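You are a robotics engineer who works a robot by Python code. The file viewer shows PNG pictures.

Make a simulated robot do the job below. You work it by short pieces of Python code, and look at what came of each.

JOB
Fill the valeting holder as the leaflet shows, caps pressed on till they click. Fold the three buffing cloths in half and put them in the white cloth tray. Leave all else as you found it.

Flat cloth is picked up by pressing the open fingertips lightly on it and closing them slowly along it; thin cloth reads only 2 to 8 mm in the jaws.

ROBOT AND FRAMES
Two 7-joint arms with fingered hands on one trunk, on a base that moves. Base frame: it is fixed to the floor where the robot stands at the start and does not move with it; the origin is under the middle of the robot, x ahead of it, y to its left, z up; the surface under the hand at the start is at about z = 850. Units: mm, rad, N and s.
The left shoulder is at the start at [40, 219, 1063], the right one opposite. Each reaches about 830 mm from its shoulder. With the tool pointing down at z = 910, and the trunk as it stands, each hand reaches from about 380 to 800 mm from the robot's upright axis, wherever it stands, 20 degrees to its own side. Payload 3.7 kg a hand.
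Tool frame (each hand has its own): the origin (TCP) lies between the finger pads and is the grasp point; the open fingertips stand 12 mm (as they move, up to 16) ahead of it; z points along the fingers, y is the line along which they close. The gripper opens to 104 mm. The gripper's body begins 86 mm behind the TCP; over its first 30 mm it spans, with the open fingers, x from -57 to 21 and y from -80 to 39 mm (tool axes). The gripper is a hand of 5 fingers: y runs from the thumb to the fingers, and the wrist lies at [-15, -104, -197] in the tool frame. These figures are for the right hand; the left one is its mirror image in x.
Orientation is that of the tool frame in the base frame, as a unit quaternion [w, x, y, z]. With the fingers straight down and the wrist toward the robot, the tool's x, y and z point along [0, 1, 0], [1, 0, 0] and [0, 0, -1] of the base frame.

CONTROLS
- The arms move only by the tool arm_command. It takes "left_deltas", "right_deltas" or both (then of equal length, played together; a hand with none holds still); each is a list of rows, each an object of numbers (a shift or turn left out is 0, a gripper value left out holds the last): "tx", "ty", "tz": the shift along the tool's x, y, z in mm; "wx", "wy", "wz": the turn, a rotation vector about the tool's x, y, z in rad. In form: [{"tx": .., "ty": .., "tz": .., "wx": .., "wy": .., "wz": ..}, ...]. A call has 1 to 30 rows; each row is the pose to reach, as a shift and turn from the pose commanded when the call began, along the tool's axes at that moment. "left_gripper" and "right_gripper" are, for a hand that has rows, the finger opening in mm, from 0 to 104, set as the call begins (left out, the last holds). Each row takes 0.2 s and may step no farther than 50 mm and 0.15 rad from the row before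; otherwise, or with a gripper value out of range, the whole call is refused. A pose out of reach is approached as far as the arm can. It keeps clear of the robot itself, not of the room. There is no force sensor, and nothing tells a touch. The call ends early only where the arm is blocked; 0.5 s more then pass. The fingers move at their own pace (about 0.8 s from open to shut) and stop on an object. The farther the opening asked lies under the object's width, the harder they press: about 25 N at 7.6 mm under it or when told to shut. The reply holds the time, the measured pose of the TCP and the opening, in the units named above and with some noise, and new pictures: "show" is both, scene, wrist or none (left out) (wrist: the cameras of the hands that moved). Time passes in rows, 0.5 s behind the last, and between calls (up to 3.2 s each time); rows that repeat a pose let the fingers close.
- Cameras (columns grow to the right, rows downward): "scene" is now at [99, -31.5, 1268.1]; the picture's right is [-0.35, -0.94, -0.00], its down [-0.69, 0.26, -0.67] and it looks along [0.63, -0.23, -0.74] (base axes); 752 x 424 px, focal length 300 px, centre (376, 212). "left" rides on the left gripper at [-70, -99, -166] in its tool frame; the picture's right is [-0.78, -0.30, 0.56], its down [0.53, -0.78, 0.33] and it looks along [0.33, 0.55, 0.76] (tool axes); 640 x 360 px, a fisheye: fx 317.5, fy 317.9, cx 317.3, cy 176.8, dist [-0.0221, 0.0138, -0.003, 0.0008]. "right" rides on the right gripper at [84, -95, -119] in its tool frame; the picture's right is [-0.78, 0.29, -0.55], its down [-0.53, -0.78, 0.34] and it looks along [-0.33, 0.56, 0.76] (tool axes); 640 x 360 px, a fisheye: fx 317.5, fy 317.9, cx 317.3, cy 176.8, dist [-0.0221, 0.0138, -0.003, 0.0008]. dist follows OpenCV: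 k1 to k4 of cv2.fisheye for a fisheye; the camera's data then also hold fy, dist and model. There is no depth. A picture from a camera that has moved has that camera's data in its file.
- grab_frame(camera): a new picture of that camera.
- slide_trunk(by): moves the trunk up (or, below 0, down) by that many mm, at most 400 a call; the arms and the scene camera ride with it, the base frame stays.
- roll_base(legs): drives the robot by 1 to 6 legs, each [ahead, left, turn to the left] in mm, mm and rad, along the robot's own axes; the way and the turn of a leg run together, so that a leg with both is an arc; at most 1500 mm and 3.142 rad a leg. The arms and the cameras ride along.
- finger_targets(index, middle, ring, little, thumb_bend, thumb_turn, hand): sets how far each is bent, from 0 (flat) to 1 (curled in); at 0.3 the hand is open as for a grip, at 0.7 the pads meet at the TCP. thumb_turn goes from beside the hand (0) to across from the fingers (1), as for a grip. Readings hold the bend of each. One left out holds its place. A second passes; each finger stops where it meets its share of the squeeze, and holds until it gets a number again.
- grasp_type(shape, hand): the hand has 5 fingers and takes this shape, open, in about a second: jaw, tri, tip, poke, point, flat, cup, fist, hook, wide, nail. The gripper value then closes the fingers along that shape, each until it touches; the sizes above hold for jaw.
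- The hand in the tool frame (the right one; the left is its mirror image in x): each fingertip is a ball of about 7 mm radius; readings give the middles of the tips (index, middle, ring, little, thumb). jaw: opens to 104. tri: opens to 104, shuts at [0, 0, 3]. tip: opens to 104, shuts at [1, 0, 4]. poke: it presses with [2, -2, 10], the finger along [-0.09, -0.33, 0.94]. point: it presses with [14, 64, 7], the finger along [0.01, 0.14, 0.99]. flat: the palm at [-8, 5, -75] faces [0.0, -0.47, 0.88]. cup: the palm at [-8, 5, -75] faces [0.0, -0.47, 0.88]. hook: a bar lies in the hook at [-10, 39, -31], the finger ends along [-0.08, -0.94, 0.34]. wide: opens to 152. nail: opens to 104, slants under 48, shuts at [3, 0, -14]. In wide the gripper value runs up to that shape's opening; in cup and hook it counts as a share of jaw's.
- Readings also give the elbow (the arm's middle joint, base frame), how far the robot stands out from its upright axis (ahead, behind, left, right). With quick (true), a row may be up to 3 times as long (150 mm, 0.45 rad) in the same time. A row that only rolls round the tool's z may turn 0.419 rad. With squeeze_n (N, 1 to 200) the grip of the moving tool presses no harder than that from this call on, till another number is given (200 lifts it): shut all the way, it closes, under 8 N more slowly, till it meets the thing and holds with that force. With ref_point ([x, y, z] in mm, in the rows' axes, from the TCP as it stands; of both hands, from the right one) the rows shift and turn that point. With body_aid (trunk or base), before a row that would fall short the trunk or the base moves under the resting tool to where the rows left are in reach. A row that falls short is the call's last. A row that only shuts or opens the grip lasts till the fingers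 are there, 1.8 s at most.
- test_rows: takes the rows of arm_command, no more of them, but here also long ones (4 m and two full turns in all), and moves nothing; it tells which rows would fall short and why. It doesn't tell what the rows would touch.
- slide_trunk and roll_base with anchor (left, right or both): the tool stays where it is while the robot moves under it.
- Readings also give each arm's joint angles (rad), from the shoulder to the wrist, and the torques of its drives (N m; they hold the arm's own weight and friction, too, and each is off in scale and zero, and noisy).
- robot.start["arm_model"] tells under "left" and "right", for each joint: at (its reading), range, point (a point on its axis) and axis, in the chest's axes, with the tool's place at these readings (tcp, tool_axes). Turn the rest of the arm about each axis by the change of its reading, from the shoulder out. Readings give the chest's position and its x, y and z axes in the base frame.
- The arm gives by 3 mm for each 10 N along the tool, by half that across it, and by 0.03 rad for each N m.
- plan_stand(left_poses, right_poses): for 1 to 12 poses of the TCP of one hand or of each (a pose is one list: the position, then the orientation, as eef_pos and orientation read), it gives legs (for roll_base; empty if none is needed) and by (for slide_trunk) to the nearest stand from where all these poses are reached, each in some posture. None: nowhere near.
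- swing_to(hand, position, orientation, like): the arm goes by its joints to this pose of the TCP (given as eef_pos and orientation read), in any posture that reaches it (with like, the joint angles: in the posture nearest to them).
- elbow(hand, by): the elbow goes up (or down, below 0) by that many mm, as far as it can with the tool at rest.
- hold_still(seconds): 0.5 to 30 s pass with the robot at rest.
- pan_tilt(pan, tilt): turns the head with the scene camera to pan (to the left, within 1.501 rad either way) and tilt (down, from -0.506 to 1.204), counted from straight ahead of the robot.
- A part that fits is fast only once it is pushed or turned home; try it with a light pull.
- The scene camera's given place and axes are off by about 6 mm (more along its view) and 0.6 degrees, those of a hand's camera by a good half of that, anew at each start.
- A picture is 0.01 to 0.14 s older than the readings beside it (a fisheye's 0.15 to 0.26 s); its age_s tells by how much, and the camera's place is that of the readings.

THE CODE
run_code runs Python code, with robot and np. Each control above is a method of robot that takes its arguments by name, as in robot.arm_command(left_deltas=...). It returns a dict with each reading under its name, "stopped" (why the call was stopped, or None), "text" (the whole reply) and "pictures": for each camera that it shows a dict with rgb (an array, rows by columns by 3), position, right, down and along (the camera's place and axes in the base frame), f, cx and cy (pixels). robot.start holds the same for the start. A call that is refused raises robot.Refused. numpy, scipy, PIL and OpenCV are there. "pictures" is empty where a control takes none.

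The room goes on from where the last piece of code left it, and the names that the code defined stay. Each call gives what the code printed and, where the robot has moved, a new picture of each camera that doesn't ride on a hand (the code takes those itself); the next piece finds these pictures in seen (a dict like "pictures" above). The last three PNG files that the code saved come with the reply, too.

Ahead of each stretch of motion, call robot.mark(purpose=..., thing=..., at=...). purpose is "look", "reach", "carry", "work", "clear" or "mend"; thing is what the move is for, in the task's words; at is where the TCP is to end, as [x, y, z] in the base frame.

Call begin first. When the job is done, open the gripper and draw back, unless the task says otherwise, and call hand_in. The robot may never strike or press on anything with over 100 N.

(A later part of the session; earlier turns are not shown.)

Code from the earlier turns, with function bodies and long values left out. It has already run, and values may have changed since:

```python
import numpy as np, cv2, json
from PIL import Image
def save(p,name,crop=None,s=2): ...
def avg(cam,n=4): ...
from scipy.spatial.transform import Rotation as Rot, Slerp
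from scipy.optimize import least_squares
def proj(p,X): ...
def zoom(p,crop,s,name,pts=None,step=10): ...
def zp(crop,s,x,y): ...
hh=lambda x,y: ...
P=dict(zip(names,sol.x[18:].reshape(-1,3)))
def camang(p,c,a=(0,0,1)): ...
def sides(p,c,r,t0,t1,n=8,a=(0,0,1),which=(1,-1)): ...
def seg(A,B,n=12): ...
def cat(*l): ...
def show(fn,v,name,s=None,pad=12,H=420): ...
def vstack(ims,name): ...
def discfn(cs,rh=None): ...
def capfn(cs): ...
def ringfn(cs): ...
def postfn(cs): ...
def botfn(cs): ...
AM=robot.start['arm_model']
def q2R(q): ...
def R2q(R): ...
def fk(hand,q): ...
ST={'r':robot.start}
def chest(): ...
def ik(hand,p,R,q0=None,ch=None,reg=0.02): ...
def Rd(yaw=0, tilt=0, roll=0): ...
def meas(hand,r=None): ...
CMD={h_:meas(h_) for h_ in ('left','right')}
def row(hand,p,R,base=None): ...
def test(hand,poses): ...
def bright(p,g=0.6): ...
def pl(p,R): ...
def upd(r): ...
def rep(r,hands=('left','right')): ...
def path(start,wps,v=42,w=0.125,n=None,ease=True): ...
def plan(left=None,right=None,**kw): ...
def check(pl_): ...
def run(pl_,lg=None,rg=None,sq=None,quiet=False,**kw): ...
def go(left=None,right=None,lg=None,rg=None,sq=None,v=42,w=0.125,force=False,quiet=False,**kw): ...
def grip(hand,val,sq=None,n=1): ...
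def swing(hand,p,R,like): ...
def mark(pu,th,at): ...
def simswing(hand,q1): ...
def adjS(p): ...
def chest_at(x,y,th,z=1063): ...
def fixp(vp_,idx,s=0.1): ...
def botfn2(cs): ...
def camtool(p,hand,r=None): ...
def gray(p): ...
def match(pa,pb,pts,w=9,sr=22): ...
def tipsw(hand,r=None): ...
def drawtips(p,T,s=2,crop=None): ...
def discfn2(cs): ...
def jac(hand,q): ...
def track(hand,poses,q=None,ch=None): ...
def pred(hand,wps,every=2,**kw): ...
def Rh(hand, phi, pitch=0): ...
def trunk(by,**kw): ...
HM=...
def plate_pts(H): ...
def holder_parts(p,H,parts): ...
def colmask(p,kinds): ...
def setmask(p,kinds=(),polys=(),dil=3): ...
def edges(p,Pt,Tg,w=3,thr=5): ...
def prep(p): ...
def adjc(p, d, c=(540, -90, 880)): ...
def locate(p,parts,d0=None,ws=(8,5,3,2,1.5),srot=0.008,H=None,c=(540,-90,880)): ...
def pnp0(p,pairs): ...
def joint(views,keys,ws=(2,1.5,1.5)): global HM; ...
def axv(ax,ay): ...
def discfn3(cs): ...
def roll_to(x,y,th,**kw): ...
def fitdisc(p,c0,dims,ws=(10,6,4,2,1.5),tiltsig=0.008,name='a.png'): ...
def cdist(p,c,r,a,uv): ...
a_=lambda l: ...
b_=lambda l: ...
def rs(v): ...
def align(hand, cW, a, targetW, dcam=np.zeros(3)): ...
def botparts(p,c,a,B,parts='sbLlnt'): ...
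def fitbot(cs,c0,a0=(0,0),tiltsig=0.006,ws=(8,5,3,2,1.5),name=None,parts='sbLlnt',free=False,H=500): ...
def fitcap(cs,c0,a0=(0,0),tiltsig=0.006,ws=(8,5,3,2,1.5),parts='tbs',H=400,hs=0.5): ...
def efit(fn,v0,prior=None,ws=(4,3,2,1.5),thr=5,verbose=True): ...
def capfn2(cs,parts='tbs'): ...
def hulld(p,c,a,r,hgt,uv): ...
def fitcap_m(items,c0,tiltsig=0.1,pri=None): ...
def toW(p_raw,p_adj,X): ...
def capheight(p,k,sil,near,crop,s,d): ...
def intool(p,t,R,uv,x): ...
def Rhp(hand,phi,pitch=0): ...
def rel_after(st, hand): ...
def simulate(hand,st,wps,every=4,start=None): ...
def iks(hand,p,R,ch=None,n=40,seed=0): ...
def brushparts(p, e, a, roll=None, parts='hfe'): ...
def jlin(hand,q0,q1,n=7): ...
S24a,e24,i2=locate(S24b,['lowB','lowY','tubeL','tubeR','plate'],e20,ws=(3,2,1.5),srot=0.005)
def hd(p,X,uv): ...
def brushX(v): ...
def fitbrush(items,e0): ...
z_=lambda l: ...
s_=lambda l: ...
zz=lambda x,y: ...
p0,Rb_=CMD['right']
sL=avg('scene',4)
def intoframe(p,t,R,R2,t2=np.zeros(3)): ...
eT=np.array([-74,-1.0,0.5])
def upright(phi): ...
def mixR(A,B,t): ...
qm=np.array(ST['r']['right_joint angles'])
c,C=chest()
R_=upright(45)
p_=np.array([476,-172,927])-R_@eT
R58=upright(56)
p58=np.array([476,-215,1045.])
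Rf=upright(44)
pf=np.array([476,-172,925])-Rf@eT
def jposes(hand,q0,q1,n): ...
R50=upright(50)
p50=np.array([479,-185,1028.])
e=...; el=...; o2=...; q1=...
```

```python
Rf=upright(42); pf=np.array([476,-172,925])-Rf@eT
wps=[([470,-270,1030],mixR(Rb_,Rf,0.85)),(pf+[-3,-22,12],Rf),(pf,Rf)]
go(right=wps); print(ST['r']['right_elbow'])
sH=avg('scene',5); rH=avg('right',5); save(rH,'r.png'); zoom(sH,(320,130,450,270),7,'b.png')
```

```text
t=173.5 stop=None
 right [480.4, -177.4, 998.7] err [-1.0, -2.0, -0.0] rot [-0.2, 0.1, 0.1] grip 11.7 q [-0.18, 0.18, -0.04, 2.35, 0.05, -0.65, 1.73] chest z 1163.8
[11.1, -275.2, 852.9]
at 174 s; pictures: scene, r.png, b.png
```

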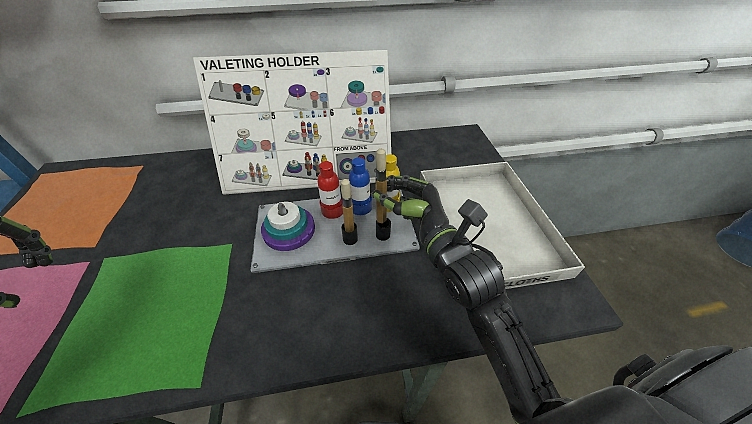

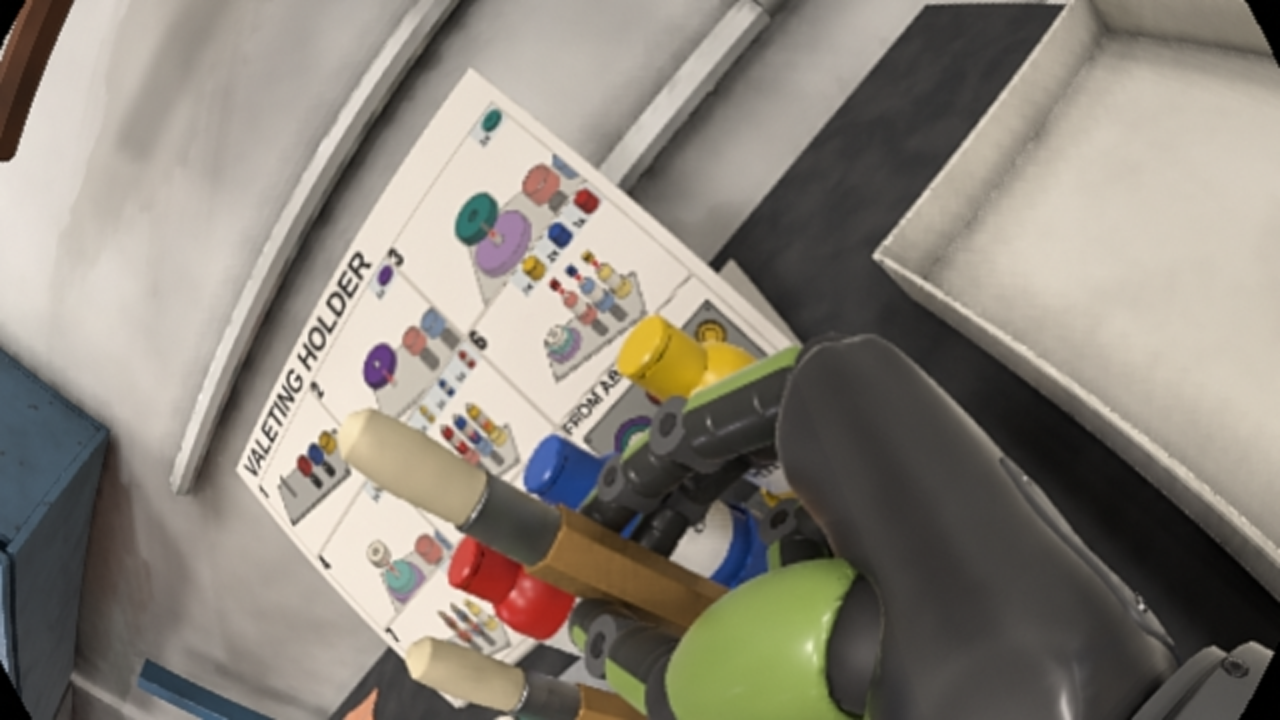

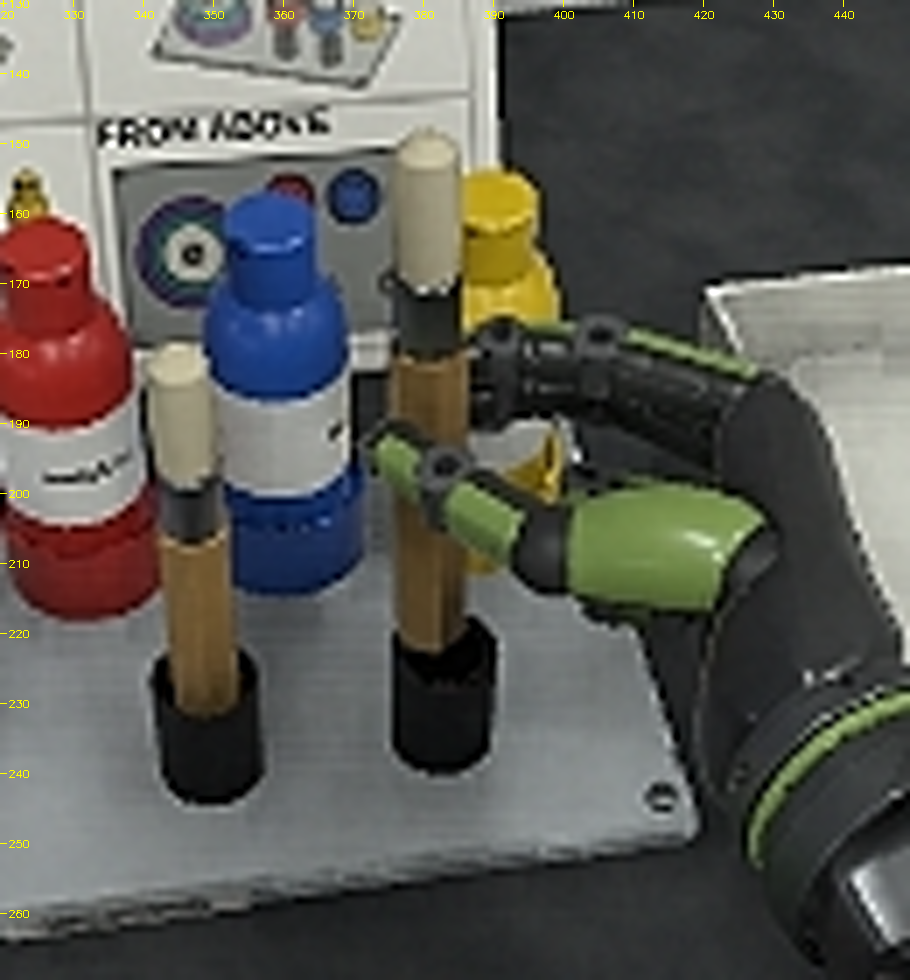

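```python
print(HM); print({k:np.round(v_,1) for k,v_ in P.items()})
sL2,eL,imL=locate(sL,['lowR','lowB','lowY','tubeR','plate'],e24)
sH2,eH,imH=locate(sH,['lowR','lowB','tubeR','plate'],eL)
print(sL['position'],sH['position'],sL['along'],sH['along'])
print('right cam',rH['position'],rH['along'])
Image.fromarray(imH if isinstance(imH,np.ndarray) else np.array(imH)).save('a.png')
zoom(sH,(362,140,402,245),11,'b.png')
zoom(rH,(150,140,390,360),5,'c.png')
```

```text
{'post': array([553.13,   6.38]), 'rp': 7.248283459736034, 'zp': 867.8, 'ringR': array([580.28, -97.71]), 'ringB': array([ 568.97, -160.2 ]), 'ringY': array([ 557.69, -222.98]), 'ro': 26.63678265166643, 'ri': 23.3, 'hr': 30.51461742055547, 'tubeL': array([ 486.82, -111.26]), 'tubeR': array([ 474.5 , -179.97]), 'to': 15.42986589521374, 'ti': 11.253575018841236, 'ht': 37.86578643855897, 'c': array([535.63, -89.5 ]), 'yaw': -0.1779444861672275, 'hl': 168.41062742275085, 'hw': 88.60226460898461, 'th': 10.868786060679462}
{'scrFR': array([ 429.5, -232.4,  869.1]), 'scrFL': array([485.2,  80.9, 869.1]), 'scrBL': array([643.6,  53.5, 869.1]), 'scrBR': array([ 586.8, -259.8,  869.1]), 'ringR': array([578.7, -98.6, 897.3]), 'ringB': array([ 567.8, -160.4,  897.3]), 'ringY': array([ 557.5, -222.8,  897.3]), 'tubeL': array([ 487. , -111.3,  906.2]), 'tubeR': array([ 474.8, -180. ,  906.2]), 'white': array([383.2, -42.8, 873.6]), 'noz': array([ 335.9, -146.8,  977.1]), 'bcap': array([ 321.5, -232.7,  877.6]), 'rcap': array([292.3, -65.6, 877.6]), 'trayBL': array([ 608.5, -330.3,  894.7]), 'purple': array([ 726.2, -417.2,  877.7]), 'leafBR': array([ 634.7, -266.3,  860.5]), 'trayBR': array([ 569.9, -552.1,  894.7]), 'trayFR': array([ 259.2, -495.3,  894.7]), 'trayFL': array([ 297.8, -275.5,  894.7]), 'postT': array([551.8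,   5.8, 948.3]), 'postB': array([554.1,   6.6, 867.8])}
  n 155 / 170 inl 145 med px 0.20
  cam corr [ 1.7 -0.7  1.9] [-0.3  -0.11  0.52]
  n 130 / 150 inl 116 med px 0.22
  cam corr [ 1.2 -0.7  2.5] [-0.31 -0.2   0.31]
[ 107.6  -29.5 1369.2] [ 105.8  -28.  1369.8] [ 0.63 -0.23 -0.74] [ 0.63 -0.23 -0.74]
right cam [ 340.9 -242.3 1091.6] [ 0.92  0.09 -0.39]
at 174 s; pictures: a.png, b.png, c.png
```

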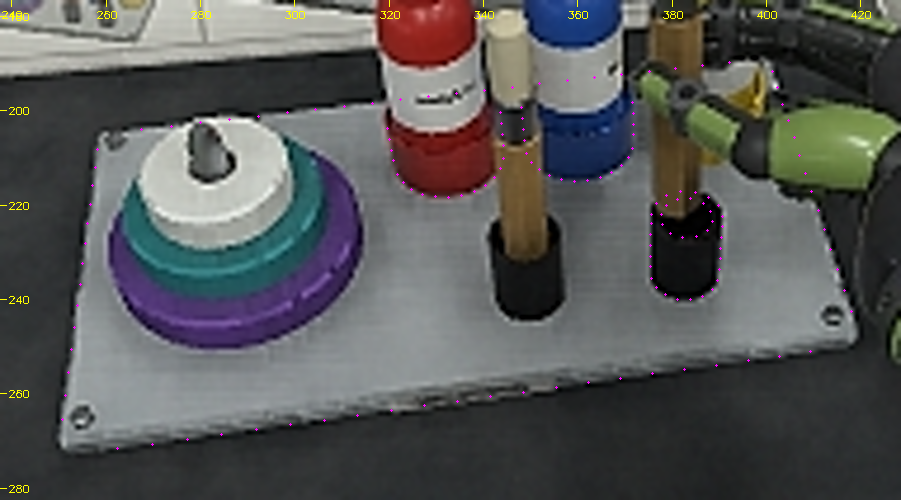

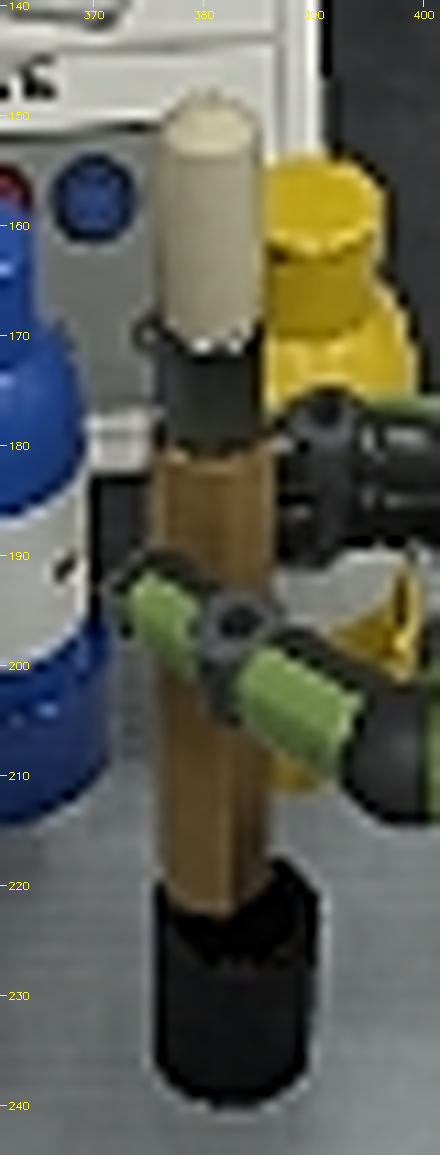

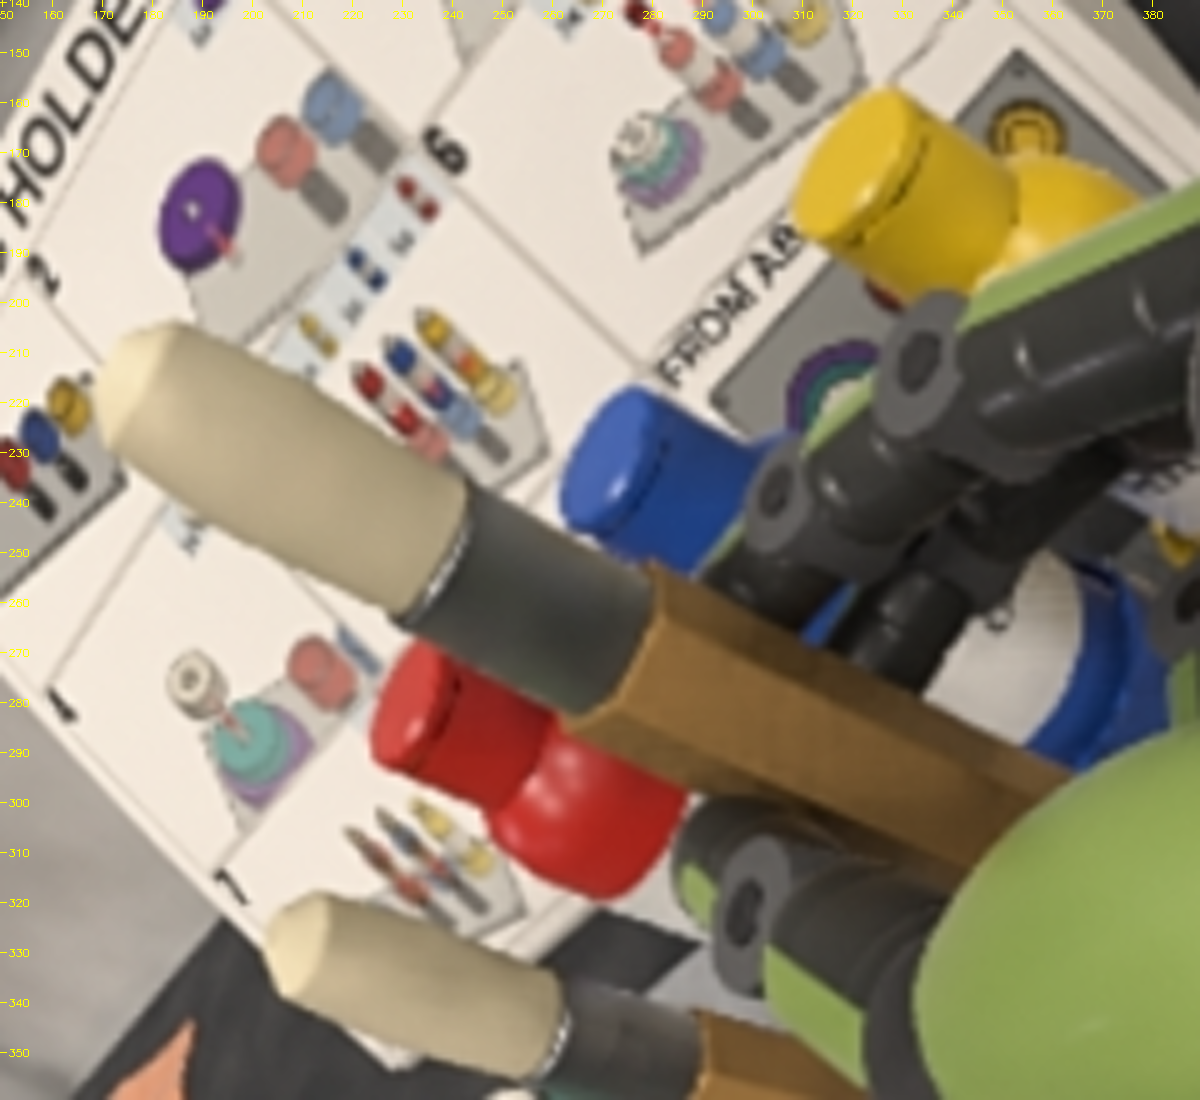

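```python
cc=(150,140,390,360); c7=(320,130,450,270); c11=(362,140,402,245)
LM=[ # prior, sigma, scene uv, hand uv
 (np.r_[HM['ringY'],998],[1.5,1.5,2],zp(c11,11,322,200),zp(cc,5,858,160)),
 (np.r_[HM['ringB'],998],[1.5,1.5,2],zp(c7,7,269,221),zp(cc,5,602,455)),
 (np.r_[HM['ringR'],998],[1.5,1.5,2],zp(c7,7,42,246),zp(cc,5,407,700)),
 (np.r_[HM['tubeL'],1026],[6,6,3],zp(c7,7,178,365),zp(cc,5,296,945)),
 (P['trayBL'],[1.5,1.5,1.5],zp(c7,7,706,289),hh(875,257)),
]
def rs(v):
    q=adjc(rH,v[:6]); o=[v[:3]/7,v[3:6]/0.008]
    for i,(X0,sg,us,uh) in enumerate(LM):
        X=X0+v[6+3*i:9+3*i]; o+=[v[6+3*i:9+3*i]/sg,(proj(sH2,X)-us)/0.5,(proj(q,X)-uh)/0.7]
    return np.concatenate(o)
so=least_squares(rs,np.zeros(6+3*len(LM)),x_scale=[1,1,1,.003,.003,.003]+[1]*15); print(so.x[:3].round(1),np.degrees(so.x[3:6]).round(2),so.cost); print(so.x[6:].reshape(-1,3).round(1))
rH2=adjc(rH,so.x[:6])
hs_r=[zp(cc,5,*q) for q in [(652,562),(750,614),(850,662),(950,708),(1060,762),(560,716),(620,757),(700,793)]]
fs_r=[zp(cc,5,*q) for q in [(490,490),(560,527),(620,558),(420,637),(480,670),(540,700)]]
tp_r=zp(cc,5,135,382)
hs_s=[zp(c11,11,*q) for q in [(149,480),(151,530),(276,470),(275,560),(158,740),(161,820),(270,800),(270,850),(220,919),(175,908),(255,897)]]
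tp_s=zp(c11,11,211,122)
vb=fitbrush([(rH2,hs_r,fs_r,tp_r),(sH2,hs_s,[],tp_s)],[476,-178,930])
t_,R_=meas('right'); 
Xw=toW(rH,rH2,t_); print('TCP told',t_,'in W by hand cam',Xw.round(1)); print('end in tool',(R_.T@(vb[:3]-Xw)).round(1),'axis',(R_.T@axv(*vb[3:5])).round(3))
vs=fitbrush([(sH2,hs_s,[],tp_s)],vb[:3]); vr=fitbrush([(rH2,hs_r,fs_r,tp_r)],vb[:3])
Hx,Fx,T=brushX(vb); zoom(sH2,c11,11,'b.png',np.vstack([Hx,T])); zoom(rH2,cc,5,'c.png',np.vstack([Hx,Fx,T]))
```

```text
[-2.9 -0.7 -1.5] [-0.64 -0.2   0.03] 4.670148177161314
[[-0.4 -2.3 -0.5]
 [ 0.5 -0.5  0.5]
 [-0.5  1.   0.3]
 [-1.2 -0.4  2.1]
 [ 0.3  0.5  0.1]]
end [ 469.91 -173.83  920.56] tilt [ 3.7 -0.2] roll 56 len 158.2 rms 0.65 sd [0.57 0.27 0.3  0.37 0.19]
TCP told [ 480.4 -177.4  998.7] in W by hand cam [ 477.2 -176.8  998. ]
end in tool [-77.8  -1.7  -0.8] axis [ 1.   -0.02  0.01]
end [ 454.4  -167.45  940.4 ] tilt [1.  0.9] roll -8 len 158.0 rms 0.10 sd [25.5  10.35 33.57  6.6   2.41]
end [ 463.4  -176.97  924.08] tilt [ 2.9 -0.6] roll 9 len 155.4 rms 0.46 sd [7.69 3.27 1.02 3.9  1.64]
at 174 s; pictures: b.png, c.png
```

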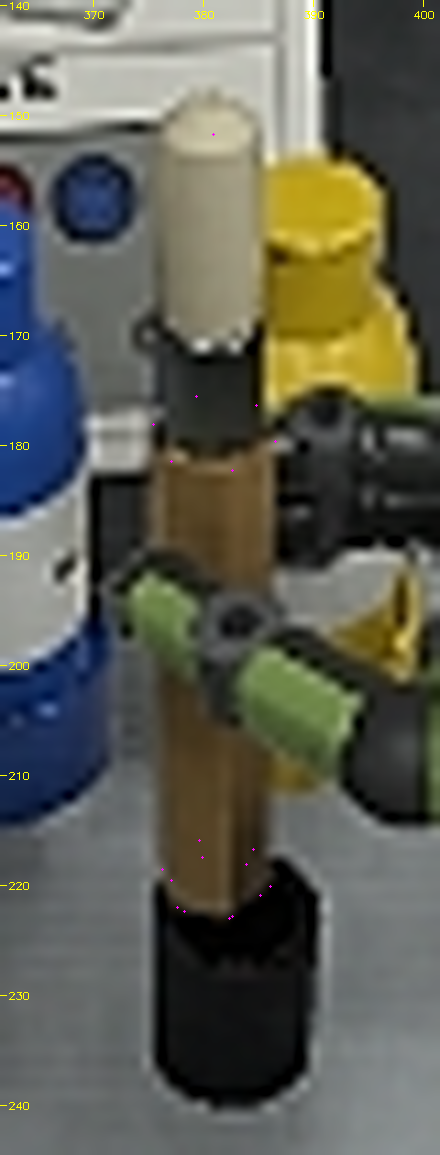

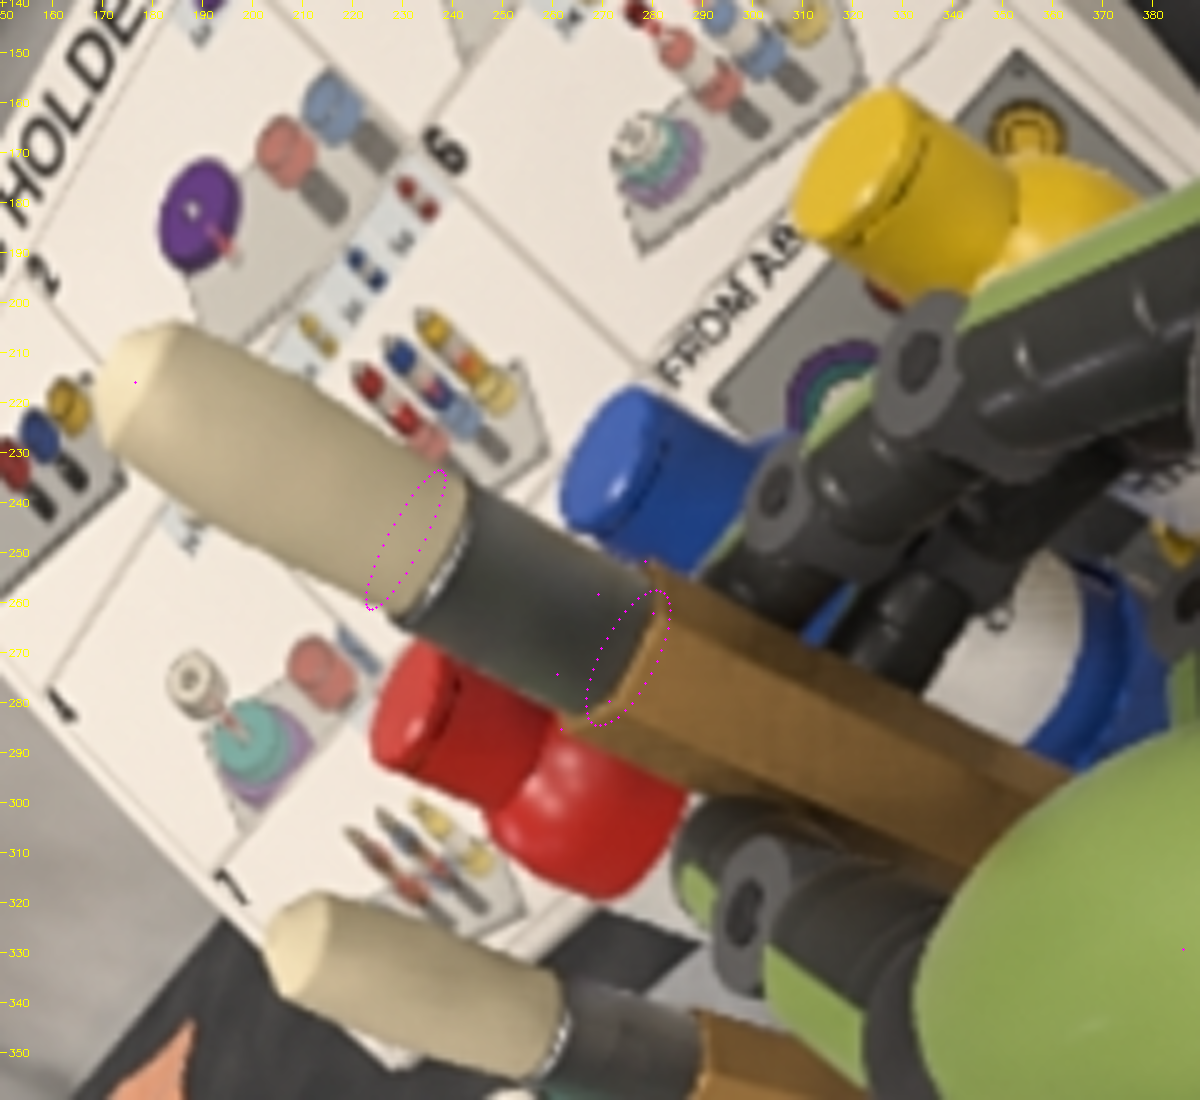

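```python
dW=Xw-t_   # W minus told (measured pose)
ecmd=t_-CMD['right'][0]
a_=axv(np.radians(3.2),np.radians(-0.2))
pn,Rn=align('right',vb[:3],a_,np.r_[HM['tubeR'],911.5],dW+ecmd); print(pn,CMD['right'][0])
go(right=[(pn,Rn)],v=6,w=0.03)
sH=avg('scene',6); rH=avg('right',5); zoom(sH,c11,11,'b.png'); zoom(rH,cc,5,'c.png'); zoom(sH,c7,7,'a.png')
```

```text
[ 481.65 -181.3   989.96] [ 481.4  -175.43  998.73]
t=174.5 stop=None
 right [480.5, -183.8, 989.8] err [-1.2, -2.5, -0.2] rot [-0.0, 0.0, 0.1] grip 11.7 q [-0.22, 0.22, -0.04, 2.3, -0.0, -0.51, 1.81] chest z 1163.7
at 175 s; pictures: scene, b.png, c.png, a.png
```

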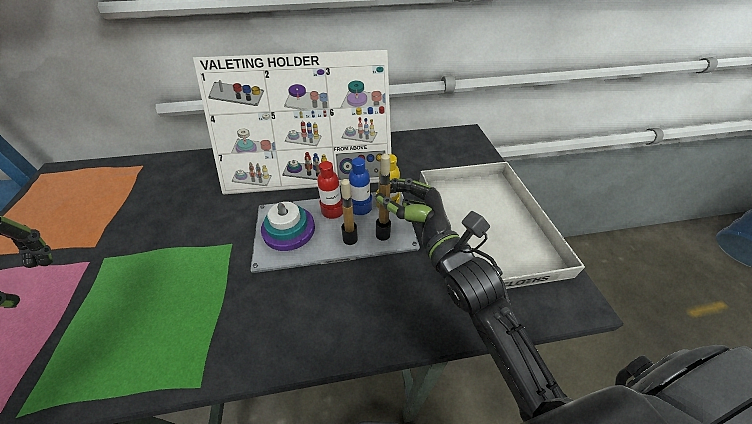

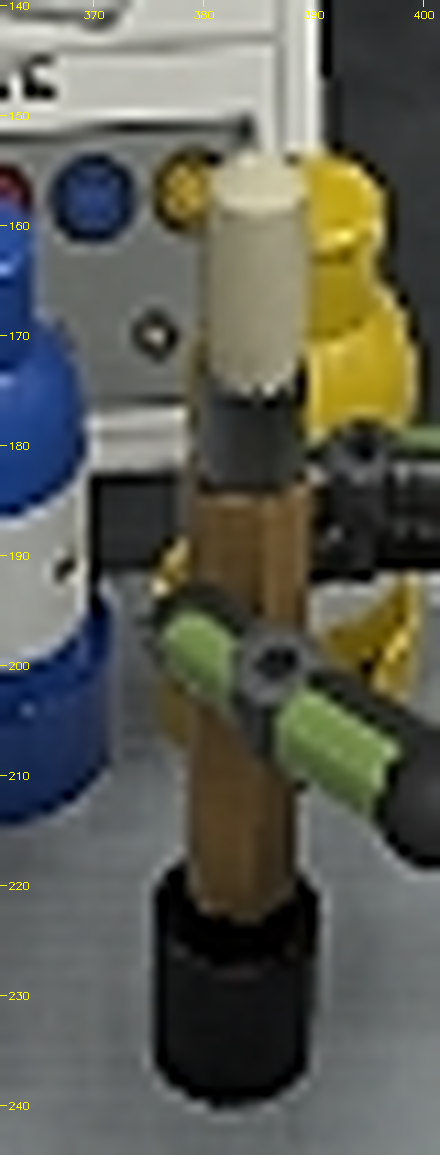

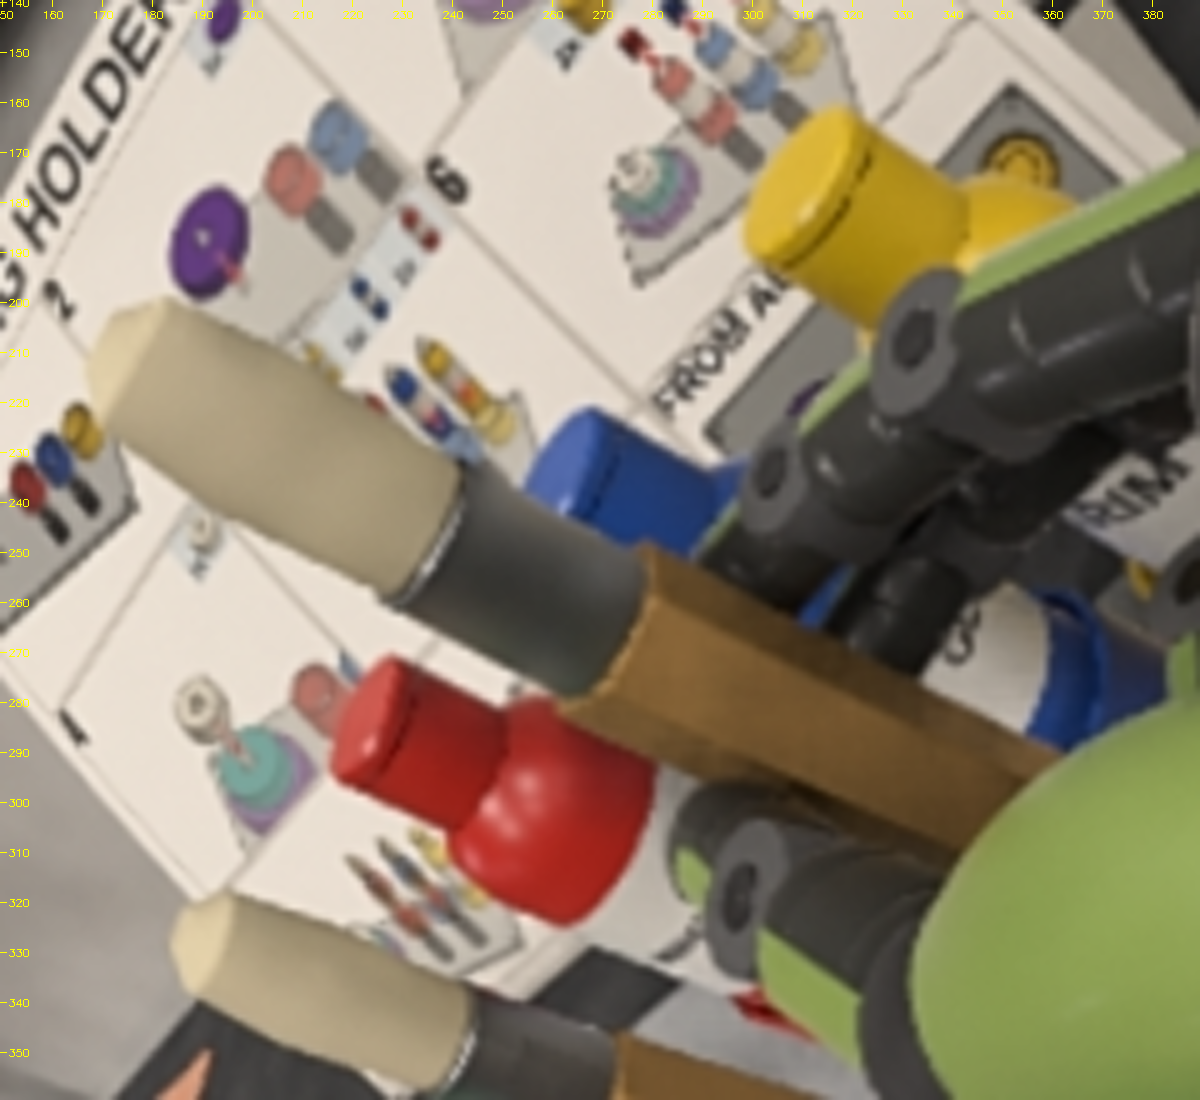

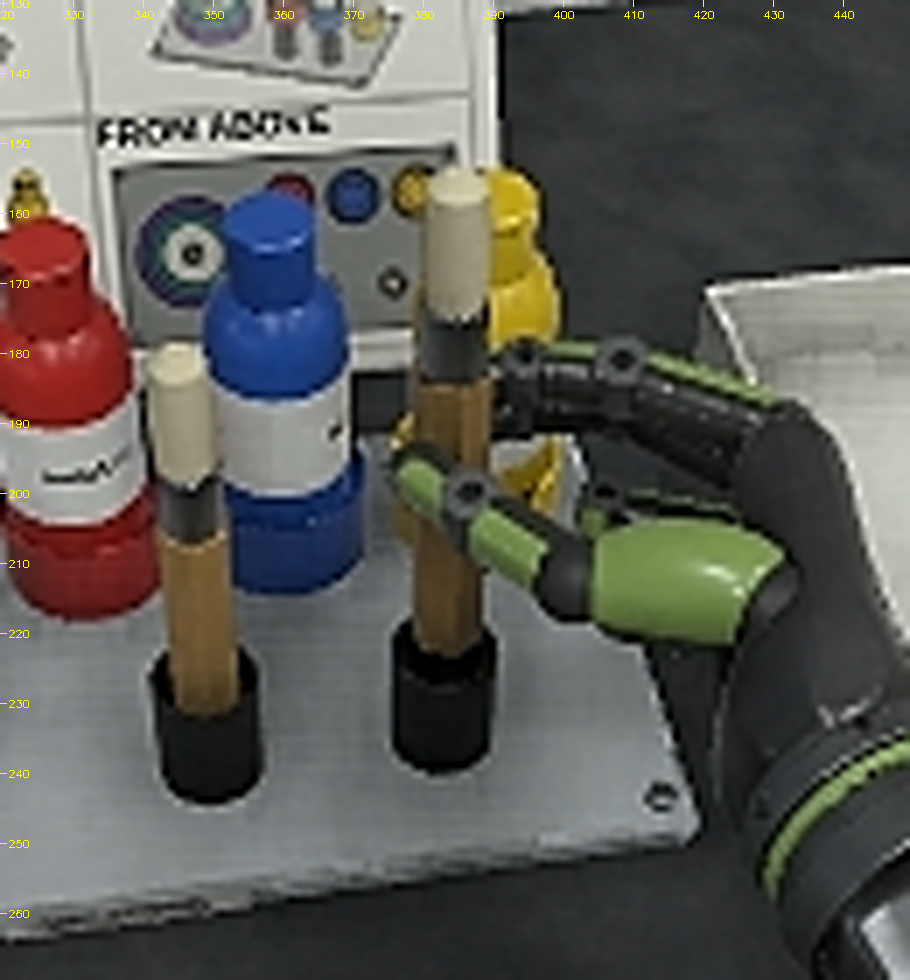

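```python
pn2=pn+[0.2,0.8,0]
run({'right':[(pn2-[0,0,d],Rn) for d in (3,7,11,15)]})
sH=avg('scene',4); zoom(sH,c7,7,'a.png'); print(ST['r']['right_fingertips'],ST['r']['right_elbow'])
```

```text
t=175.6 stop=None
 right [481.2, -182.8, 975.1] err [-0.7, -2.3, 0.1] rot [-0.0, 0.0, 0.1] grip 11.7 q [-0.24, 0.21, -0.04, 2.26, -0.01, -0.45, 1.8] chest z 1163.7
[[8.8, 9.9, 3.7], [-8.5, 10.2, 2.9], [-24.4, -4.8, -65.6], [-37.3, -4.5, -71.0], [0.1, -17.9, 3.7]] [-6.0, -285.1, 858.0]
at 176 s; pictures: scene, a.png
```

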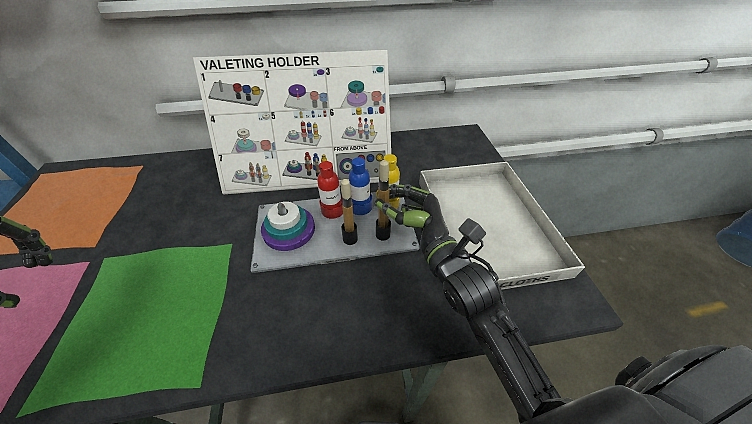

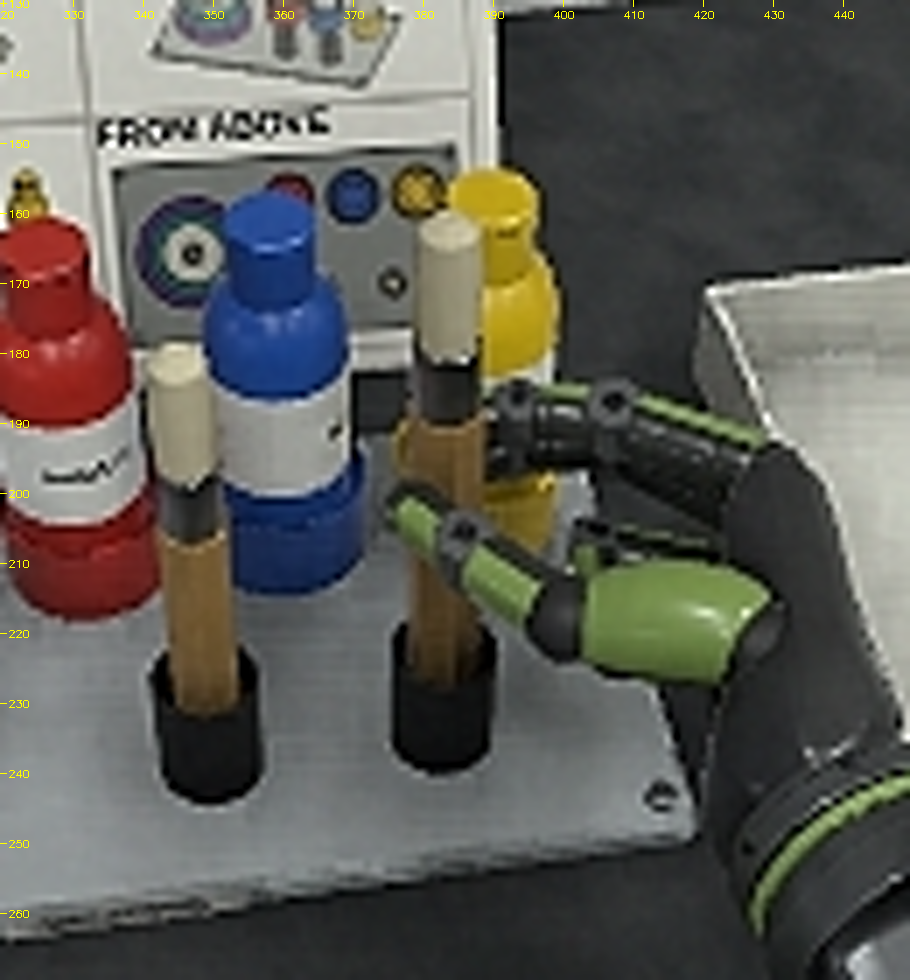

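```python
r=run({'right':[(pn2-[0,0,d],Rn) for d in (22,30,37,41)]})
e=meas('right')[0]-CMD['right'][0]
if abs(e[2])<2.5:
    mark('clear','second brush',list((pn2-[0,0,41]-70*Rn[:,2]).round()))
    run({'right':[CMD['right']]*2},rg=44)
sH=avg('scene',4); zoom(sH,c7,7,'a.png'); print(ST['r']['right_fingertips'],ST['r']['right_elbow'])
```

```text
t=176.8 stop=None
 right [481.1, -182.9, 948.8] err [-0.8, -2.4, -0.2] rot [-0.0, 0.0, 0.1] grip 11.4 q [-0.27, 0.19, -0.04, 2.19, -0.02, -0.35, 1.79] chest z 1163.7
t=178.5 stop=None
 right [481.2, -182.9, 948.7] err [-0.7, -2.4, -0.3] rot [-0.0, 0.0, 0.1] grip 43.3 q [-0.27, 0.19, -0.04, 2.19, -0.02, -0.35, 1.79] chest z 1163.7
[[9.0, 28.4, 4.0], [-8.4, 29.0, 3.6], [-25.0, -7.0, -55.9], [-36.2, -8.0, -62.5], [0.1, -30.2, 3.3]] [-16.1, -279.0, 858.2]
at 179 s; pictures: scene, a.png
```

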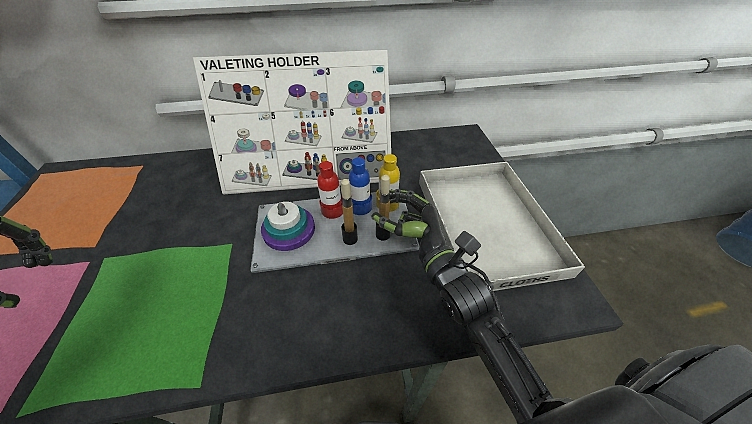

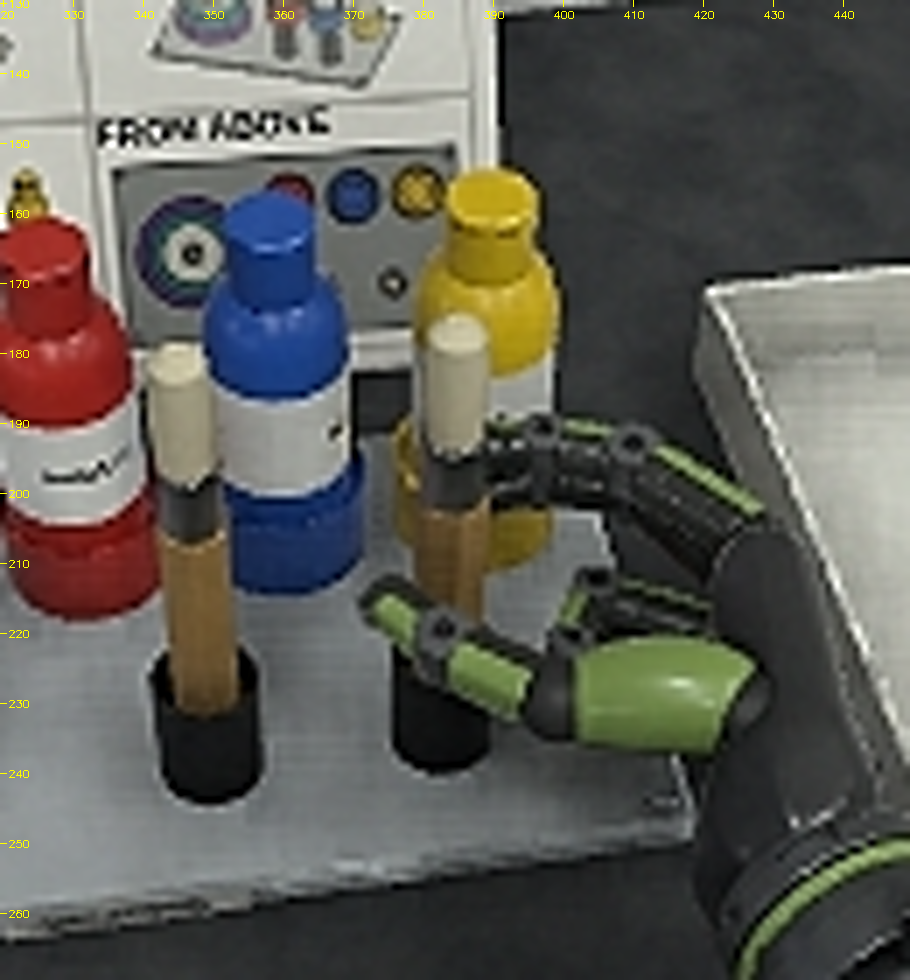

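```python
print({k:v_ for k,v_ in ST['r'].items() if not k.startswith('right') and k not in('text','pictures')})
TY=np.radians(-10.3); U=np.array([np.cos(TY),np.sin(TY)]); V=np.array([-np.sin(TY),np.cos(TY)])
def T2W(u,w,z=None):
    p=u*U+w*V; return p if z is None else np.r_[p,z]
def W2T(p): return np.array([np.dot(p[:2],U),np.dot(p[:2],V)])
for k in ('trayBL','trayBR','trayFR','trayFL'): print(k,W2T(P[k]).round())
p_,R_=CMD['right']; zt=R_[:,2]
Rr=Rd(0)
wps=[(p_-40*zt+[0,0,14],R_),([415,-235,1020],mixR(R_,Rr,0.25)),([400,-215,1050],mixR(R_,Rr,0.7)),([400,-190,1040],Rr)]
o=pred('right',wps); print(check(plan(None,wps))[:200])
```

```text
{'stopped': None, 'time': 178.5, 'left_eef_pos': [446.9, 326.3, 1030.2], 'left_orientation': [0.0, 0.761, 0.649, 0.0], 'left_grip_width': 42.1, 'left_shape': 'tri', 'left_bend': [0.54, 0.54, 0.95, 0.96, 0.54, 1.0], 'left_fingertips': [[-8.2, 28.0, 4.5], [8.8, 28.0, 3.8], [24.0, -6.8, -56.1], [36.6, -7.8, -62.6], [0.3, -30.4, 3.3]], 'left_joint angles': [1.386, 1.4, -1.136, 2.112, 1.333, -1.251, 0.572], 'left_joint torques': [6.51, 2.46, 8.03, -0.86, -0.52, 0.65, -0.15], 'left_elbow': [118.0, 528.1, 1158.9], 'trunk travel left (down, up)': [-401.0, 71.0], 'robot x, y, heading': [8.4, -3.9, 0.001], 'stands out': [510.0, 340.0, 600.0, 340.0], 'chest position': [7.7, 0.4, 1163.7], 'chest axes': [[1.0, 0.0018, -0.0004], [-0.0018, 1.0, -0.0011], [0.0004, 0.0011, 1.0]], 'head pan, tilt': [-0.354, 0.831]}
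trayBL [ 658. -216.]
trayBR [ 659. -441.]
trayFR [ 344. -441.]
trayFL [ 342. -218.]
   [ 463. -198.  957.] q [-0.33  0.24 -0.    2.25  0.02 -0.34  1.81] elbow [ -35. -293.  868.] wrist [ 246. -252.  943.] e 0.0
   [ 431. -225.  989.] q [-0.43  0.53  0.12  2.43  0.16 -0.5   1.84] elbow [ -47. -380.  909.] wrist [ 219. -294.  999.] e 0.0
   [ 416. -235. 1019.] q [-0.48  0.85  0.28  2.48  0.35 -0.67  1.86] elbow [ -30. -460.  976.] wrist [ 221. -330. 1052.] e 30.1
   [ 408. -233. 1033.] q [-0.53  1.12  0.44  2.48  0.54 -0.78  1.81] elbow [  -3. -506. 1043.] wrist [ 235. -344. 1101.] e 49.8
   [ 403. -226. 1044.] q [-0.53  1.35  0.57  2.48  0.76 -0.9   1.74] elbow [  33. -529. 1107.] wrist [ 250. -337. 1152.] e 50.6
   [ 400. -218. 1049.] q [-0.5   1.61  0.62  2.48  0.94 -0.97  1.69] elbow [  73. -533. 1179.] wrist [ 262. -309. 1195.] e 35.3
   [ 400. -209. 1049.] q [-0.49  1.87  0.65  2.48  1.1  -0.99  1.63] elbow [ 112. -515. 1252.] wrist [ 270. -270. 1220.] e 10.6
   [ 400. -198. 1045.] q [-0.52  2.12  0.7   2.44  1.24 -1.01  1.55] elbow [ 149. -479. 1312.] wrist [ 284. -230. 1234.] e 0.0
   [ 400. -190. 1040.] q [-0.55  2.27  0.72  2.4   1.31 -1.03  1.5 ] elbow [ 172. -451. 1340.] wrist [ 295. -205. 1237.] e 0.0
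right hand would fall short: row 5, 6, 7, 8, 9, 10, 11, 12, 13, 14, 15, 16, 17 (row 5: joint 4 at its end (1 is at the shoulder); short by 12.0 mm and 0.087 rad; another posture of the arm reaches the
at 179 s; pictures: scene
```

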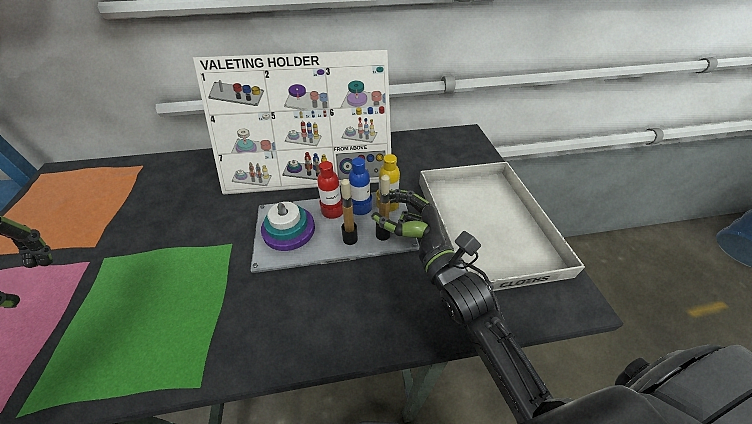

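```python
def Rz(a): return Rot.from_euler('z',a).as_matrix()
def standW(u,w,psi): p=T2W(u,w); return (p[0],p[1],TY+np.radians(psi))
def torel(st,p,R): M=Rz(-st[2]); return M@(np.asarray(p,float)-[st[0],st[1],0]),M@R
def tow(st,p,R): M=Rz(st[2]); return M@np.asarray(p,float)+[st[0],st[1],0],M@R
def RT(yaw,tilt=0,roll=0): return Rd(yaw+np.degrees(TY),tilt,roll)
def segd(a,b,c_,d):
    t=np.linspace(0,1,12)[:,None]; A=a+(b-a)*t; B=c_+(d-c_)*t; return np.linalg.norm(A[:,None]-B[None],axis=2).min()
def sim2(state,wl,wr,cz=1163,st=None,verbose=True,label=''):
    # state: {hand:(q,(p,R))} in robot-relative frame
    W_={'left':wl,'right':wr}; N=max(len(path(state[h][1],W_[h])) for h in W_ if W_[h]); out={}; new={}
    for h in W_:
        ps=path(state[h][1],W_[h],n=N) if W_[h] else [state[h][1]]*N
        out[h]=(ps,track(h,ps,q=state[h][0],ch=chest_at(0,0,0,cz))); new[h]=(out[h][1][-1][0],ps[-1])
    s=label+' N=%d'%N; res={}
    for h in W_:
        rg=np.array(AM[h]['range']); Q=np.array([o[0] for o in out[h][1]]); M=np.minimum(Q-rg[:,0],rg[:,1]-Q); el=np.array([o[1] for o in out[h][1]])
        res[h]=(max(o[3] for o in out[h][1]),M.min())
        s+='\n   %s err %.1f margin %.2f(j%d) elbow z %d..%d end %s q %s'%(h,res[h][0],M.min(),M.min(0).argmin()+1,el[:,2].min(),el[:,2].max(),el[-1].round(),Q[-1].round(2))
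    dm=1e9
    for i in range(N):
        L=[out['left'][1][i][1],out['left'][1][i][2],out['left'][0][i][0]]; R_=[out['right'][1][i][1],out['right'][1][i][2],out['right'][0][i][0]]
        dm=min(dm,*[segd(L[a],L[a+1],R_[b],R_[b+1]) for a in (0,1) for b in (0,1)])
    s+='\n   arm-arm %.0f'%dm
    if verbose: print(s)
    return new,res,dm,out
def state_now():
    st=ST['r']['robot x, y, heading']; return {h:(np.array(ST['r'][h+'_joint angles']),torel(st,*CMD[h])) for h in ('left','right')}
S0=state_now(); p_,R_=S0['right'][1]; zt=R_[:,2]
for name,wr in (('A',[(p_-34*zt+[0,0,12],R_),([455,-215,1030],mixR(R_,Rd(10),0.15)),([470,-200,1085],mixR(R_,Rd(10),0.6)),([480,-160,1085],Rd(10))]),
                ('B',[(p_-34*zt+[0,0,12],R_),([460,-210,1030],R_),([490,-190,1110],mixR(R_,Rd(10),0.3))])):
    S1,*_=sim2(S0,None,wr,label=name+' retreat')
    S2,*_=sim2(S1,[([470,102,900],Rd(-10)),([470,102,865],Rd(-10))],[([470,-102,920],Rd(10)),([470,-102,865],Rd(10))],label='reach')
    S3,*_=sim2(S2,[([470,102,1050],Rd(-10))],[([470,-102,1050],Rd(10))],label='lift')
```

```text
A retreat N=17
   left err 0.0 margin 0.41(j4) elbow z 1157..1157 end [ 111.  531. 1158.] q [ 1.38  1.4  -1.14  2.1   1.34 -1.25  0.56]
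   right err 0.0 margin 0.07(j4) elbow z 866..1117 end [ 283. -415. 1117.] q [ 1.32  0.72 -0.83  2.01  1.08 -1.78  0.84]
   arm-arm 494
reach N=11
   left err 0.0 margin 0.34(j4) elbow z 1063..1153 end [ 273.  412. 1064.] q [ 1.16  0.71 -1.44  2.03  0.64 -1.32  1.2 ]
   right err 0.0 margin 0.24(j6) elbow z 1011..1110 end [ 251. -398. 1011.] q [ 0.91  0.66 -1.14  2.03  0.56 -1.43  1.01]
   arm-arm 204
lift N=6
   left err 0.0 margin 0.39(j6) elbow z 1074..1154 end [ 299.  404. 1155.] q [ 1.51  0.67 -1.21  2.05  1.08 -1.62  1.1 ]
   right err 0.0 margin 0.21(j6) elbow z 1020..1097 end [ 304. -379. 1098.] q [ 1.28  0.59 -0.92  2.05  0.95 -1.8   0.97]
   arm-arm 204
B retreat N=8
   left err 0.0 margin 0.41(j4) elbow z 1157..1157 end [ 111.  531. 1158.] q [ 1.38  1.4  -1.14  2.1   1.34 -1.25  0.56]
   right err 0.0 margin 0.06(j4) elbow z 866..982 end [ 142. -456.  982.] q [ 0.42  0.86 -0.14  2.38  0.61 -1.12  1.71]
   arm-arm 528
reach N=13
   left err 0.0 margin 0.34(j4) elbow z 1063..1154 end [ 273.  412. 1064.] q [ 1.16  0.71 -1.44  2.03  0.64 -1.32  1.2 ]
   right err 0.0 margin 0.14(j4) elbow z 991..1026 end [ 245. -392.  997.] q [ 0.85  0.64 -1.06  2.03  0.53 -1.46  0.97]
   arm-arm 204
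lift N=6
   left err 0.0 margin 0.39(j6) elbow z 1074..1154 end [ 299.  404. 1155.] q [ 1.51  0.67 -1.21  2.05  1.08 -1.62  1.1 ]
   right err 0.0 margin 0.16(j6) elbow z 1006..1083 end [ 306. -370. 1083.] q [ 1.23  0.55 -0.85  2.05  0.91 -1.85  0.94]
   arm-arm 204
at 179 s; pictures: none, as the robot has not moved
```

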